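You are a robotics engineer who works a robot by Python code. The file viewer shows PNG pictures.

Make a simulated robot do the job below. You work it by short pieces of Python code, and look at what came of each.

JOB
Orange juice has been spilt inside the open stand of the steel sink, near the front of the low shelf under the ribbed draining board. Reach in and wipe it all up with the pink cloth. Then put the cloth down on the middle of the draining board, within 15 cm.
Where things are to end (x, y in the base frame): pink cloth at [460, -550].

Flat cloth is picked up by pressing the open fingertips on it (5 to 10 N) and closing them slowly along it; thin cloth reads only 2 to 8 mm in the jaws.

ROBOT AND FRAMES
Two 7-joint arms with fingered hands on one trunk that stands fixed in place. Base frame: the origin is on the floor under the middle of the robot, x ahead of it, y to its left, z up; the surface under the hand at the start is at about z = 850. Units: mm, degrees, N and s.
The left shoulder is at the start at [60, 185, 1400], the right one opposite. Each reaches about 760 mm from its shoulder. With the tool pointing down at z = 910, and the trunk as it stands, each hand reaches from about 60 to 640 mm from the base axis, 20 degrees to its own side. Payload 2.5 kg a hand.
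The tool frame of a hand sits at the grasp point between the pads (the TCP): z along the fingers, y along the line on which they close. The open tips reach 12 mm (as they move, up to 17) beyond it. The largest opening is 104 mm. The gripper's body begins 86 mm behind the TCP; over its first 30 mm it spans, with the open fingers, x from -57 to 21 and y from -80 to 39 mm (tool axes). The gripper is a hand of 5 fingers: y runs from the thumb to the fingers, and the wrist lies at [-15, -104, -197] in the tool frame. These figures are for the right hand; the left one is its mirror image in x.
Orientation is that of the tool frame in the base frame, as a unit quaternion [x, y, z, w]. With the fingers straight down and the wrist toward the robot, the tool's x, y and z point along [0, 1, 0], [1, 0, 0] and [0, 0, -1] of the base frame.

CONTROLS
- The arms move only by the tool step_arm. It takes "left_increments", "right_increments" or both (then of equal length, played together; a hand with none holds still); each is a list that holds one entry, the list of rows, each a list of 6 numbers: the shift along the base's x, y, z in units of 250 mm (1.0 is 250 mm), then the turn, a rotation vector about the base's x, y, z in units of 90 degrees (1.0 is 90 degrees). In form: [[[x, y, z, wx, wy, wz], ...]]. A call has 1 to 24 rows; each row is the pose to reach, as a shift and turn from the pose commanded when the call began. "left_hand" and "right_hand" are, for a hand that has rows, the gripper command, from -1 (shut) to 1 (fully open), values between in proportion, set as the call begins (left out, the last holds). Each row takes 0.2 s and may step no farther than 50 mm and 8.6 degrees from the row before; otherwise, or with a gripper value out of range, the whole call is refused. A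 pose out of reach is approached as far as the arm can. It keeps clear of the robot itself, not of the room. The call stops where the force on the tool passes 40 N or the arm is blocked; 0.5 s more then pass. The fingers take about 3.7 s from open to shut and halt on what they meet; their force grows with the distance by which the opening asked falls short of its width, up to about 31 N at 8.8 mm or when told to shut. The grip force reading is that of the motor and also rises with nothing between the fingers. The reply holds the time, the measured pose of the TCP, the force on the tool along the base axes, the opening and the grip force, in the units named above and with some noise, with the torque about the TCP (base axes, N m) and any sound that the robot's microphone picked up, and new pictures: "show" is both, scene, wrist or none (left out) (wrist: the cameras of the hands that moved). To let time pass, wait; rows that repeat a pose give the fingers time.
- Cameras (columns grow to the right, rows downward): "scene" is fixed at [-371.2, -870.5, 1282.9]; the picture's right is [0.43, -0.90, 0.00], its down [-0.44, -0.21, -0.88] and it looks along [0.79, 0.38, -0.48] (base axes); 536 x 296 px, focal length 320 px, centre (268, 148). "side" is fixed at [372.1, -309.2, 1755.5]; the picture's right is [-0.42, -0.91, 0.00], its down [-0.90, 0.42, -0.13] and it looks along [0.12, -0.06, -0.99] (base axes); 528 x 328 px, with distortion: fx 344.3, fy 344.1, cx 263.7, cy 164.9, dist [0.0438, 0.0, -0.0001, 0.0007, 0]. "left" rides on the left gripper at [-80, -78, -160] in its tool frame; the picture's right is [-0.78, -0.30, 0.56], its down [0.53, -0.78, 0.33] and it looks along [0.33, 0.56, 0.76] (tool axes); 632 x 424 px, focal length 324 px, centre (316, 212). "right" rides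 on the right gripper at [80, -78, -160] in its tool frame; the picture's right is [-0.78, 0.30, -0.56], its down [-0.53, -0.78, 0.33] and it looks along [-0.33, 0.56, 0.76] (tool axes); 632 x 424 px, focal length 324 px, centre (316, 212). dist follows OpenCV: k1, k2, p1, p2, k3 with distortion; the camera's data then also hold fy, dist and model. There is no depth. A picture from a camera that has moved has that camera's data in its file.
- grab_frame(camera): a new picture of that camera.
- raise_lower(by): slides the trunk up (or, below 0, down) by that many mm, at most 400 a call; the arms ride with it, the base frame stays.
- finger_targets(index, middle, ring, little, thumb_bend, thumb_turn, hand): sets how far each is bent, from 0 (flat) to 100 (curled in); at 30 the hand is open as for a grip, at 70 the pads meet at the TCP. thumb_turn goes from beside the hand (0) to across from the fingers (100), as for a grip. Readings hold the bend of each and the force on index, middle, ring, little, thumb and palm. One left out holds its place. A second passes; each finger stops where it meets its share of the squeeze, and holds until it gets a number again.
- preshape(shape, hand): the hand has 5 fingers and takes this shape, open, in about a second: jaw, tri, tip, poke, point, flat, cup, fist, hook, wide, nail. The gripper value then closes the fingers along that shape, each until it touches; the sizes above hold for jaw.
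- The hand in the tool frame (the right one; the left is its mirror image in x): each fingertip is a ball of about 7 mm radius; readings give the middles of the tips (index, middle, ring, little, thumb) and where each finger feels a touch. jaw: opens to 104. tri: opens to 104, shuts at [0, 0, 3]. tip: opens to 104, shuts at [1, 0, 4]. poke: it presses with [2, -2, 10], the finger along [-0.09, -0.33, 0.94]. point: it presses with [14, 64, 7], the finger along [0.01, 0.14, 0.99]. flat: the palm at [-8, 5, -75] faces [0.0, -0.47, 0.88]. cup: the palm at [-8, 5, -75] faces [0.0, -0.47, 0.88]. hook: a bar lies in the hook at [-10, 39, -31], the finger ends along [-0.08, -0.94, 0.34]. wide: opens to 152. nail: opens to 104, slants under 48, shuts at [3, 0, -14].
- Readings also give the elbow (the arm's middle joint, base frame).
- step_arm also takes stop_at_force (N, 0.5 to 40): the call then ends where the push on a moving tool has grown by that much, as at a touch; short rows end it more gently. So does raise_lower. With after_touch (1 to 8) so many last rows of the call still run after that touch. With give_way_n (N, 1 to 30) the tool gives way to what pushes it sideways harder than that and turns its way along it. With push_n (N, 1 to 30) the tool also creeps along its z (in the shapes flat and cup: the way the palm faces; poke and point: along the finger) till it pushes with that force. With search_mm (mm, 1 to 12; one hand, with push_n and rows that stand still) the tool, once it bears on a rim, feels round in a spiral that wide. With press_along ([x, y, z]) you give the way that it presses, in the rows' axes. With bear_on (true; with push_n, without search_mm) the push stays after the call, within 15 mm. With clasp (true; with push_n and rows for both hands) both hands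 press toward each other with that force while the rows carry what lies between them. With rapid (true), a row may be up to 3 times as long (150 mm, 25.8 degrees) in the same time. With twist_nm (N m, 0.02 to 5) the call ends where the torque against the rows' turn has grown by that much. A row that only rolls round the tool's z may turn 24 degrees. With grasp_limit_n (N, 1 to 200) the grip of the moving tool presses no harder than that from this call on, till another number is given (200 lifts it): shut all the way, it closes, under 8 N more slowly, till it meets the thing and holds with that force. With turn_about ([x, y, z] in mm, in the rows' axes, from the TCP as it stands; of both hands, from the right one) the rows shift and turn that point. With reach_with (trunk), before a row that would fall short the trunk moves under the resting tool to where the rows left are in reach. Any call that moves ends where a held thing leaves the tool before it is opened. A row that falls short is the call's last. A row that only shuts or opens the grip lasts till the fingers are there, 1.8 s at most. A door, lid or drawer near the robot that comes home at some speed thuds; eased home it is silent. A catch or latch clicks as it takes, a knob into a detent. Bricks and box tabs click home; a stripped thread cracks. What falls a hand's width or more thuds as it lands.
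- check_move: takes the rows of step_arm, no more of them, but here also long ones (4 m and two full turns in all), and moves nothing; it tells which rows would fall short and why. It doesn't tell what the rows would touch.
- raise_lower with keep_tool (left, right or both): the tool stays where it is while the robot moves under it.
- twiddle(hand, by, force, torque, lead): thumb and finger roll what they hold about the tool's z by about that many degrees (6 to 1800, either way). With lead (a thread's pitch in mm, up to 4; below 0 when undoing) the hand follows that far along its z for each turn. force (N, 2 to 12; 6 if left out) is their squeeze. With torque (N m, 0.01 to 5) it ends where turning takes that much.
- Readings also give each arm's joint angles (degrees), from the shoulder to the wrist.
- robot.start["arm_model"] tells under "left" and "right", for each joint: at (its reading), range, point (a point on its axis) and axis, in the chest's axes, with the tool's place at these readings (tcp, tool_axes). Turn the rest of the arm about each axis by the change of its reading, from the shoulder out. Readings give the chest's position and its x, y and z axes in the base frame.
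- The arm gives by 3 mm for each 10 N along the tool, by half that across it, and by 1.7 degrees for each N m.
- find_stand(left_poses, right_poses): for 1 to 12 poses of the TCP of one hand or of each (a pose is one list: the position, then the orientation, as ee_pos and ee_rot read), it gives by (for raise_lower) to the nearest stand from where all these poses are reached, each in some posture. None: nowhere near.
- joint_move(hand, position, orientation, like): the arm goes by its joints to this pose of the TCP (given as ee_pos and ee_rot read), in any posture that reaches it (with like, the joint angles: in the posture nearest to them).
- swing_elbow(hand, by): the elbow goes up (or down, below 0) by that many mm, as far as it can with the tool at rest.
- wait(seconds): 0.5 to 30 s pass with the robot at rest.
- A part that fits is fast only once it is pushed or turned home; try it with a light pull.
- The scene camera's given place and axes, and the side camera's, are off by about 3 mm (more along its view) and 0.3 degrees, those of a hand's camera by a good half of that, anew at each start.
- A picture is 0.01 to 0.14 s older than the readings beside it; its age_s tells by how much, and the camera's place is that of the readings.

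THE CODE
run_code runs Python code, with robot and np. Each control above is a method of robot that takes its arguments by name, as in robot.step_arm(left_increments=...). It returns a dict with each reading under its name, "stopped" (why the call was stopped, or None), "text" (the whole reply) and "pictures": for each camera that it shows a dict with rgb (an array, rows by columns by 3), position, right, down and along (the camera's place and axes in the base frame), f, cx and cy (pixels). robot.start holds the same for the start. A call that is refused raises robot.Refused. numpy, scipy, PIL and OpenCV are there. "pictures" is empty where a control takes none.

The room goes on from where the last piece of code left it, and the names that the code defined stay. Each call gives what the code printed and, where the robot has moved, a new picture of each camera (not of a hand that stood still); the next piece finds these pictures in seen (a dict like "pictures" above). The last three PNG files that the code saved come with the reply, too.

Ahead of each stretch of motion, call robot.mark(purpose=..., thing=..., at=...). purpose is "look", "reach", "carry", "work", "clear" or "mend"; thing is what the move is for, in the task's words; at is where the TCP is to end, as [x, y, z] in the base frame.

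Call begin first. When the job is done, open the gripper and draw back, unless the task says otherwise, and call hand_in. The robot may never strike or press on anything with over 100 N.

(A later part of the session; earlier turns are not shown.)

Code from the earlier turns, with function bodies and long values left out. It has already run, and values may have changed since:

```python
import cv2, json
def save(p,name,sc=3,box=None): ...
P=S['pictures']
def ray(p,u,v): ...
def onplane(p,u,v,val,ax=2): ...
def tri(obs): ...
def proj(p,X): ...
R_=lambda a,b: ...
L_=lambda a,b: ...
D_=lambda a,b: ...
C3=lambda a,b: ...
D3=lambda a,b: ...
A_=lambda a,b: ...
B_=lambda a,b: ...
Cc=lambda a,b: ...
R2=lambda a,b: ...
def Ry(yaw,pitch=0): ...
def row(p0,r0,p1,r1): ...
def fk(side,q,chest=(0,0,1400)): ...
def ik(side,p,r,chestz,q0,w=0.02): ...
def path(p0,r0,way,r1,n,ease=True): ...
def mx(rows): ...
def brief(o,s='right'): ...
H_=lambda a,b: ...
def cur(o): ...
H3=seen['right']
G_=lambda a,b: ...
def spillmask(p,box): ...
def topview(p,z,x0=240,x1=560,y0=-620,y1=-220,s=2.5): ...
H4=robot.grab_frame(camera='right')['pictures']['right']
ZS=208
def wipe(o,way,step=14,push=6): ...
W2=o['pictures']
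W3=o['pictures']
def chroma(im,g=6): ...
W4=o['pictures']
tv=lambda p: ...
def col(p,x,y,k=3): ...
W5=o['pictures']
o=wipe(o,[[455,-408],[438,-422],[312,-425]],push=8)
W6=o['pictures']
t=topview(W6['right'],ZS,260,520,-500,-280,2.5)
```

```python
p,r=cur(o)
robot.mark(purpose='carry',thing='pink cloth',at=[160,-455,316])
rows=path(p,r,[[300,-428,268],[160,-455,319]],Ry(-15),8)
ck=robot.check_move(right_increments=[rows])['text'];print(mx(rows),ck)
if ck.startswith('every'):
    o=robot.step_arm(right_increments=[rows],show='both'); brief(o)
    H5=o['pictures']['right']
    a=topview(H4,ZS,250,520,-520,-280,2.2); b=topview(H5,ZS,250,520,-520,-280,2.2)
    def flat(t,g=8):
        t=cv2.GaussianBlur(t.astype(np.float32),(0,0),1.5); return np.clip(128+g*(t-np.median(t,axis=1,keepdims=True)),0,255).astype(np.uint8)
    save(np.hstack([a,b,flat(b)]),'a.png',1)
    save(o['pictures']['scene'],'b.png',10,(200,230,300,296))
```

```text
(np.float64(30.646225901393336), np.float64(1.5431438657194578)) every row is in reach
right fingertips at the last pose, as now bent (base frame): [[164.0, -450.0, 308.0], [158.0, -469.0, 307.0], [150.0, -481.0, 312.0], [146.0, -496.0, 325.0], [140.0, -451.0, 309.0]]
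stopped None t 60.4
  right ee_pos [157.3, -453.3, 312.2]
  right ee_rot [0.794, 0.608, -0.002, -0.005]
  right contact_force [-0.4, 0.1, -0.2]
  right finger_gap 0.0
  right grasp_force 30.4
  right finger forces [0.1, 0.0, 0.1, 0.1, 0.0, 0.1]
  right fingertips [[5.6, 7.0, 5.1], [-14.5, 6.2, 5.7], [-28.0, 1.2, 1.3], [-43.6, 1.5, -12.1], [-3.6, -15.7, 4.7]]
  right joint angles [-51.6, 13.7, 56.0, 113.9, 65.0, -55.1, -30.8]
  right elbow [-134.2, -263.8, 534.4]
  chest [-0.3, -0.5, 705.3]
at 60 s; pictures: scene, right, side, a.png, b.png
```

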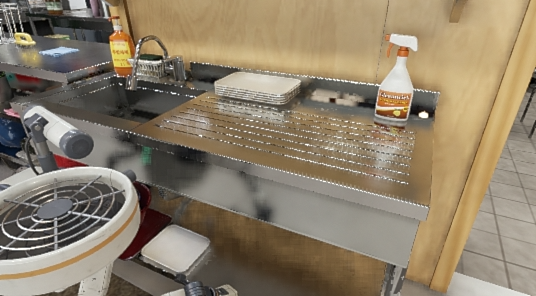

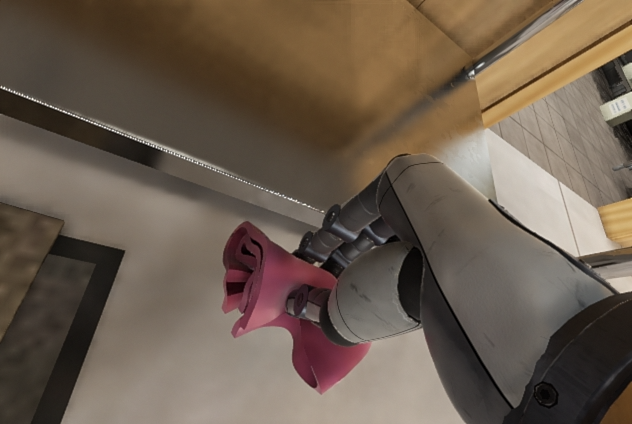

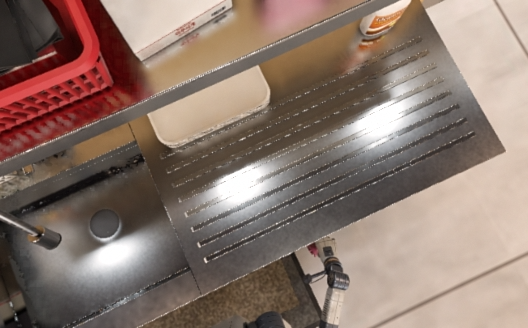

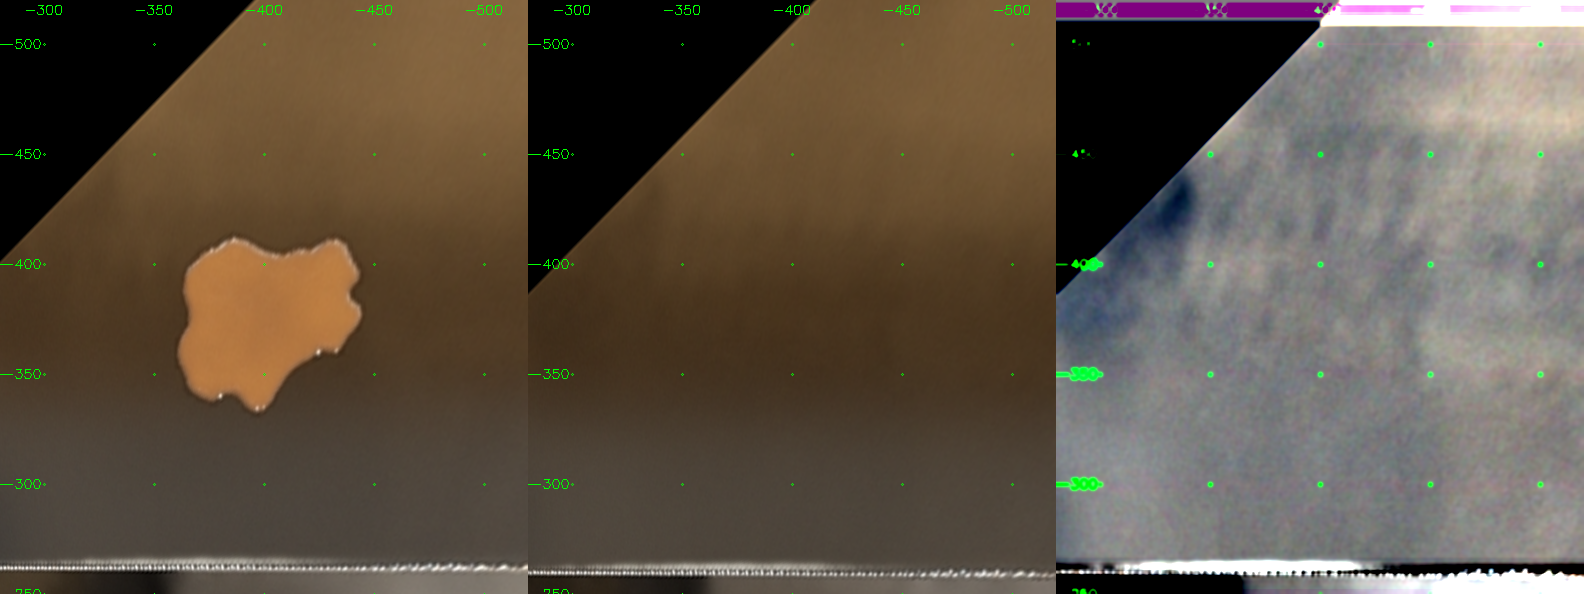

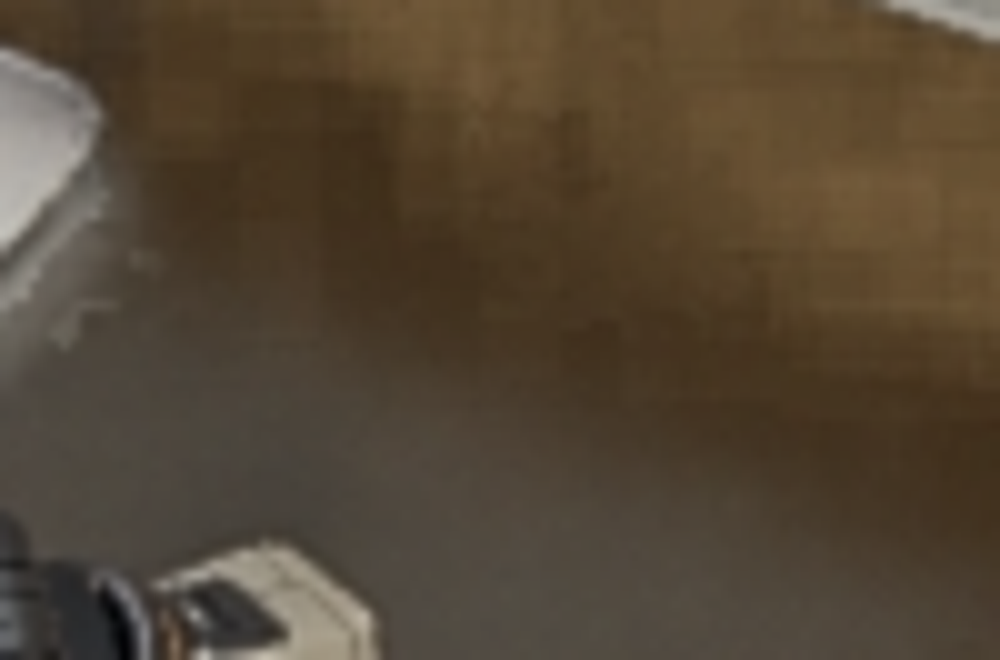

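```python
robot.mark(purpose='carry',thing='pink cloth',at=[160,-455,890])
o=robot.raise_lower(by=200); print(o['stopped'],o['right_ee_pos'])
H6=robot.grab_frame(camera='right')['pictures']['right']
a=topview(H3,ZS,250,520,-520,-280,2.2); b=topview(H6,ZS,250,520,-520,-280,2.2)
save(np.hstack([a,b,flat(b)]),'a.png',1)
if o['stopped'] is None:
    o=robot.raise_lower(by=378); brief(o)
    p,r=cur(o)
    rows=path(p,r,[[200,-467,925],[430,-535,925],[462,-545,884]],Ry(-30),13)
    print(mx(rows),robot.check_move(right_increments=[rows+[row(p,r,[462,-545,868],Ry(-30))]])['text'])
```

```text
None [157.7, -453.5, 510.4]
stopped None t 68.4
  right ee_pos [156.9, -453.8, 889.2]
  right ee_rot [0.794, 0.608, -0.002, -0.006]
  right contact_force [-0.9, -0.2, -0.6]
  right finger_gap 0.0
  right grasp_force 31.3
  right finger forces [0.0, 0.0, 0.0, 0.0, 0.0, 0.0]
  right fingertips [[5.6, 7.0, 5.1], [-14.5, 6.2, 5.7], [-28.0, 1.2, 1.3], [-43.6, 1.5, -12.1], [-3.6, -15.7, 4.7]]
  right joint angles [-51.6, 13.7, 56.0, 114.0, 64.9, -55.1, -30.7]
  right elbow [-135.6, -266.4, 1112.2]
  chest [0.2, -0.9, 1282.5]
(np.float64(37.00859284473349), np.float64(1.4313044841808107)) every row is in reach
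right fingertips at the last pose, as now bent (base frame): [[471.0, -543.0, 864.0], [461.0, -560.0, 863.0], [450.0, -570.0, 868.0], [442.0, -582.0, 881.0], [447.0, -539.0, 865.0]]
at 68 s; pictures: scene, right, left, side, a.png
```

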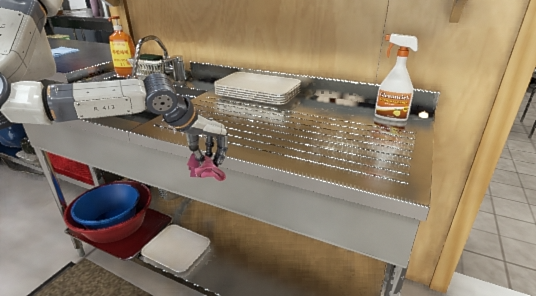

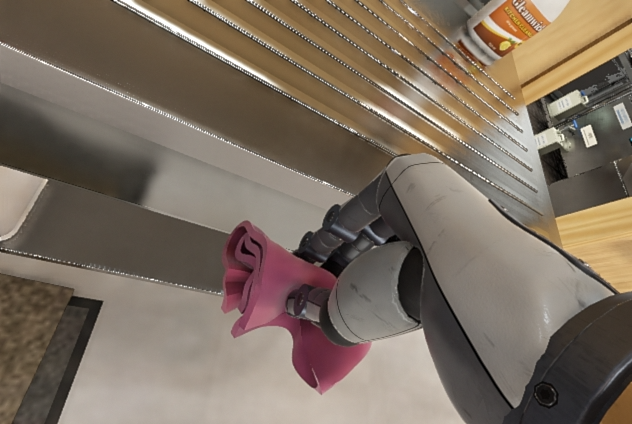

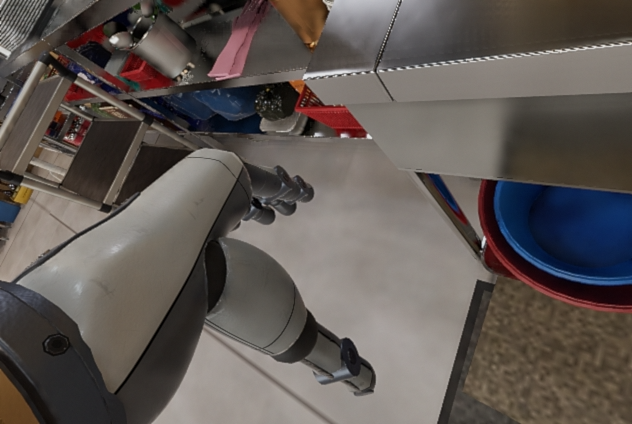

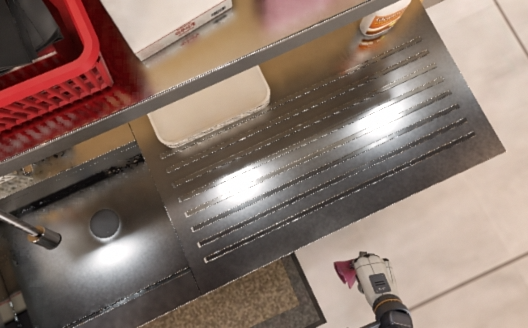

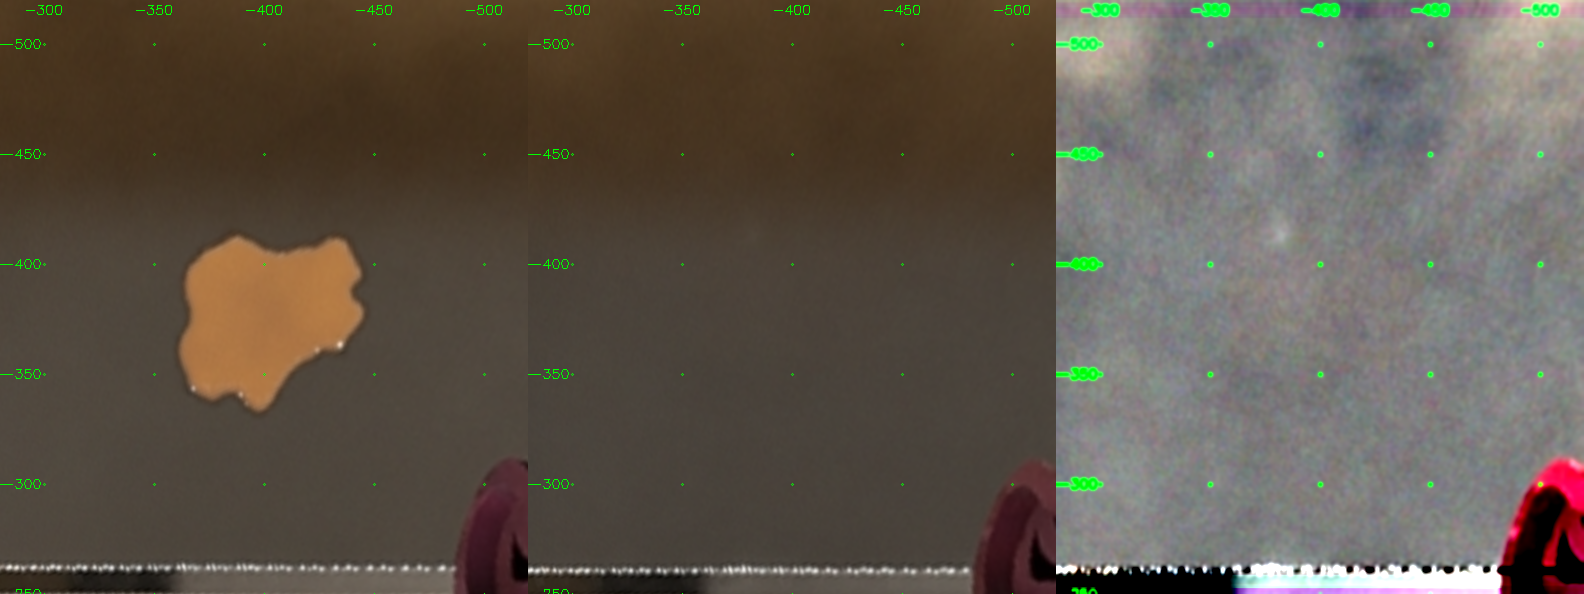

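```python
p,r=cur(o)
robot.mark(purpose='carry',thing='pink cloth',at=[466,-550,879])
rows=path(p,r,[[200,-467,925],[435,-540,925],[466,-550,879]],Ry(-30),14)
ck=robot.check_move(right_increments=[rows])['text'];print(ck)
if ck.startswith('every'):
    o=robot.step_arm(right_increments=[rows]); brief(o)
```

```text
every row is in reach
right fingertips at the last pose, as now bent (base frame): [[475.0, -548.0, 875.0], [465.0, -565.0, 874.0], [454.0, -575.0, 879.0], [446.0, -587.0, 892.0], [451.0, -544.0, 876.0]]
stopped None t 71.6
  right ee_pos [465.3, -548.5, 882.7]
  right ee_rot [0.866, 0.5, -0.003, 0.002]
  right contact_force [-0.5, 0.7, 1.6]
  right finger_gap 0.0
  right grasp_force 30.9
  right finger forces [0.0, 0.1, 0.0, 0.1, 0.0, 0.0]
  right fingertips [[5.6, 5.8, 5.1], [-14.5, 6.2, 5.7], [-28.0, 1.2, 1.3], [-43.6, 1.5, -12.1], [-4.1, -15.9, 3.1]]
  right joint angles [20.8, 42.8, 9.2, 53.8, 34.3, -50.7, 0.3]
  right elbow [147.2, -371.9, 1106.2]
  chest [-0.1, -0.6, 1282.5]
at 72 s; pictures: scene, right, side
```

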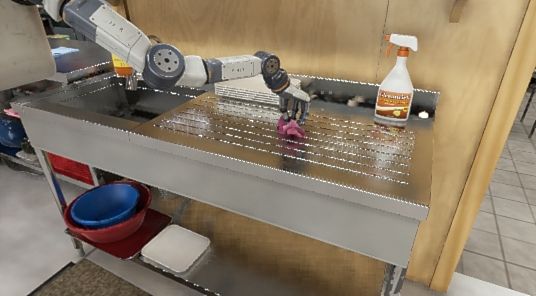

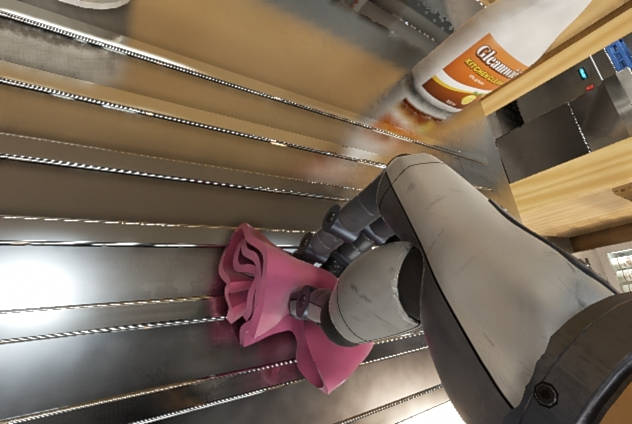

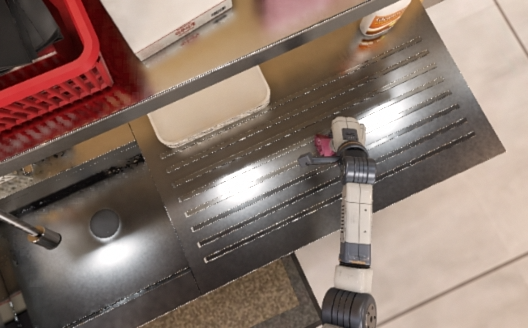

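```python
robot.mark(purpose='clear',thing='pink cloth',at=[330,-470,1010])
o=robot.step_arm(right_increments=[[[0]*6]],right_hand=1,show='wrist'); brief(o)
save(o['pictures']['right'],'a.png',1.5)
p,r=cur(o)
if o['right_finger_gap']>35:
    rows=path(p,r,[[460,-546,945],[330,-470,1010]],Ry(-20),10)
    print(robot.check_move(right_increments=[rows])['text'][:60])
    o=robot.step_arm(right_increments=[rows],right_hand=1); brief(o)
```

```text
stopped None t 72.8
  right ee_pos [463.7, -548.2, 881.4]
  right ee_rot [0.867, 0.499, -0.002, 0.001]
  right contact_force [-1.0, 0.3, 0.2]
  right finger_gap 98.0
  right grasp_force 0.1
  right finger forces [0.1, 0.1, 0.0, 0.0, 0.0, 0.0]
  right fingertips [[4.9, 56.4, 3.8], [-11.4, 58.3, 4.3], [-27.4, 60.5, -0.1], [-42.5, 55.7, -19.0], [-0.1, -59.8, 1.3]]
  right joint angles [20.7, 42.7, 9.3, 53.9, 34.1, -50.6, 0.6]
  right elbow [150.7, -370.4, 1107.7]
  chest [0.2, -0.9, 1282.5]
every row is in reach
right fingertips at the last pose, as 
stopped None t 76.3
  right ee_pos [332.1, -471.4, 1007.8]
  right ee_rot [0.818, 0.575, -0.001, 0.002]
  right contact_force [-0.3, -0.2, 0.0]
  right finger_gap 97.6
  right grasp_force 0.1
  right finger forces [0.0, 0.0, 0.0, 0.0, 0.0, 0.1]
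  right fingertips [[6.7, 54.6, 4.5], [-11.4, 58.3, 4.3], [-27.4, 60.5, -0.1], [-42.5, 55.7, -19.0], [-0.1, -59.8, 1.3]]
  right joint angles [-20.6, 41.3, 45.8, 113.5, 47.4, -80.4, 4.2]
  right elbow [3.9, -374.7, 1096.0]
  chest [0.3, -1.0, 1282.5]
at 77 s; pictures: scene, right, side, a.png
```

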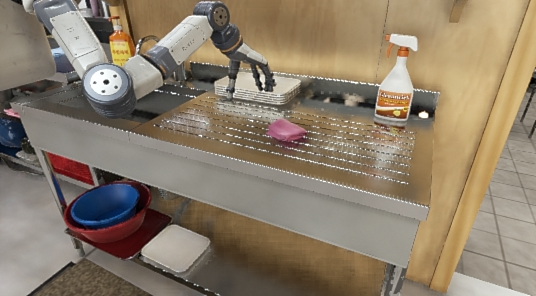

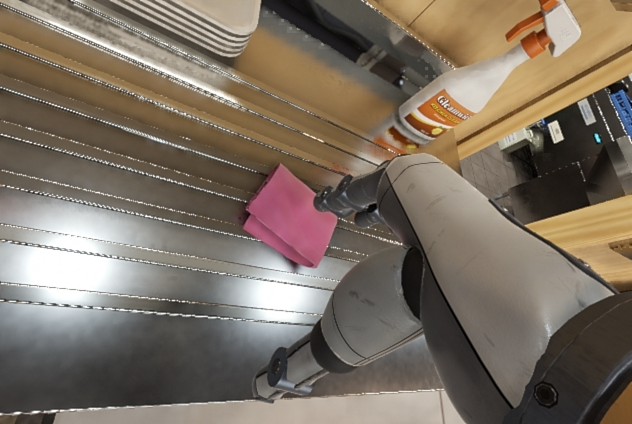

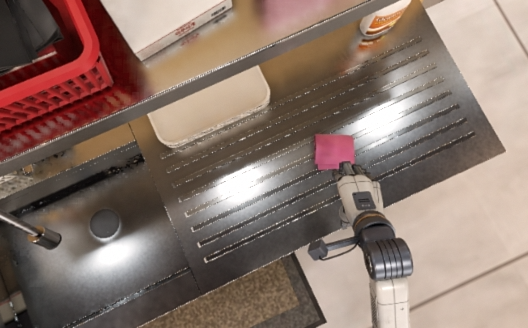

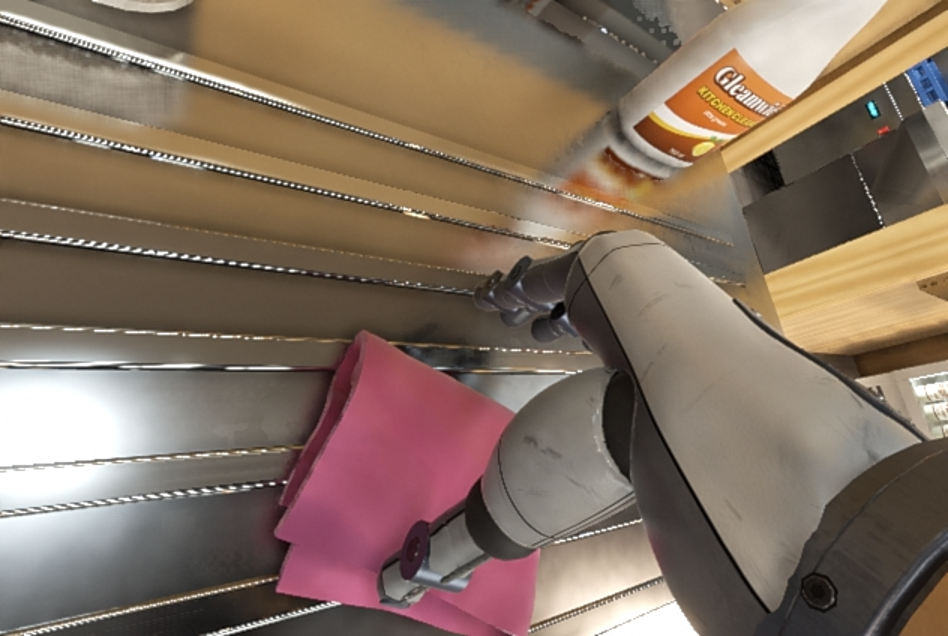

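```python
c=tri([(seen['side'],335,152),(seen['right'],292,215),(seen['scene'],287,129)]);print(c,np.linalg.norm(c[0][:2]-[460,-550]))
save(np.vstack([P['scene']['rgb'],seen['scene']['rgb']]),'a.png',2.2)
```

```text
(array([ 437.2, -543.3,  866.7]), array([3.8, 5.2, 6.1])) 23.79713870843143
at 77 s; pictures: a.png
```

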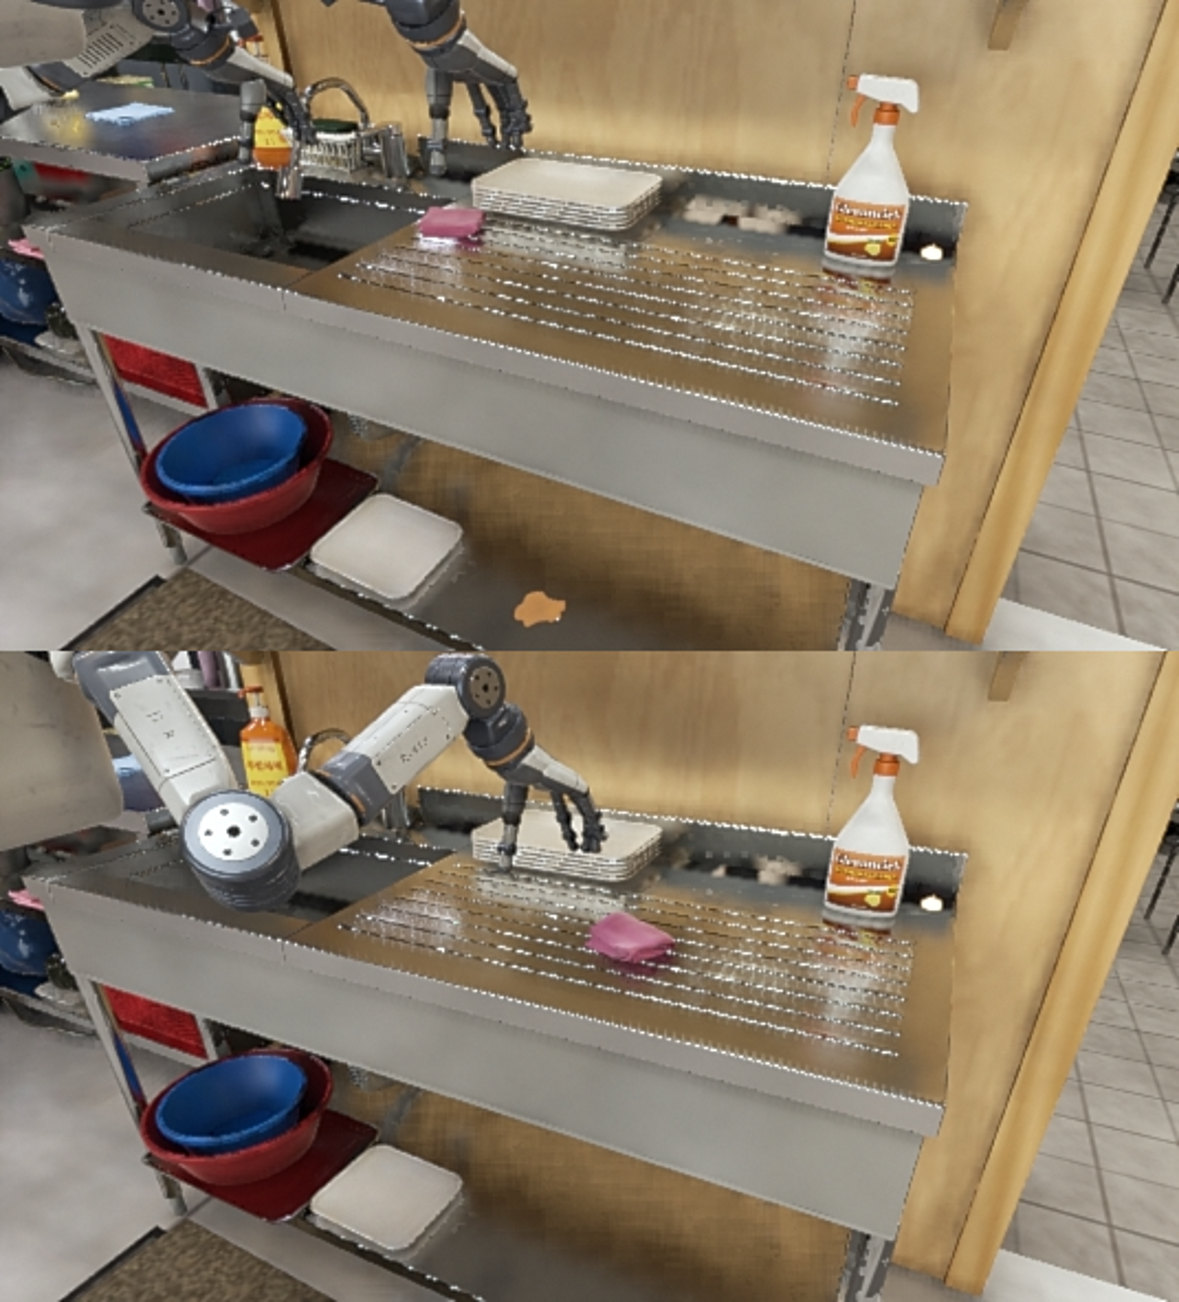

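Request:
hand_in()

```text
Handed in.
```

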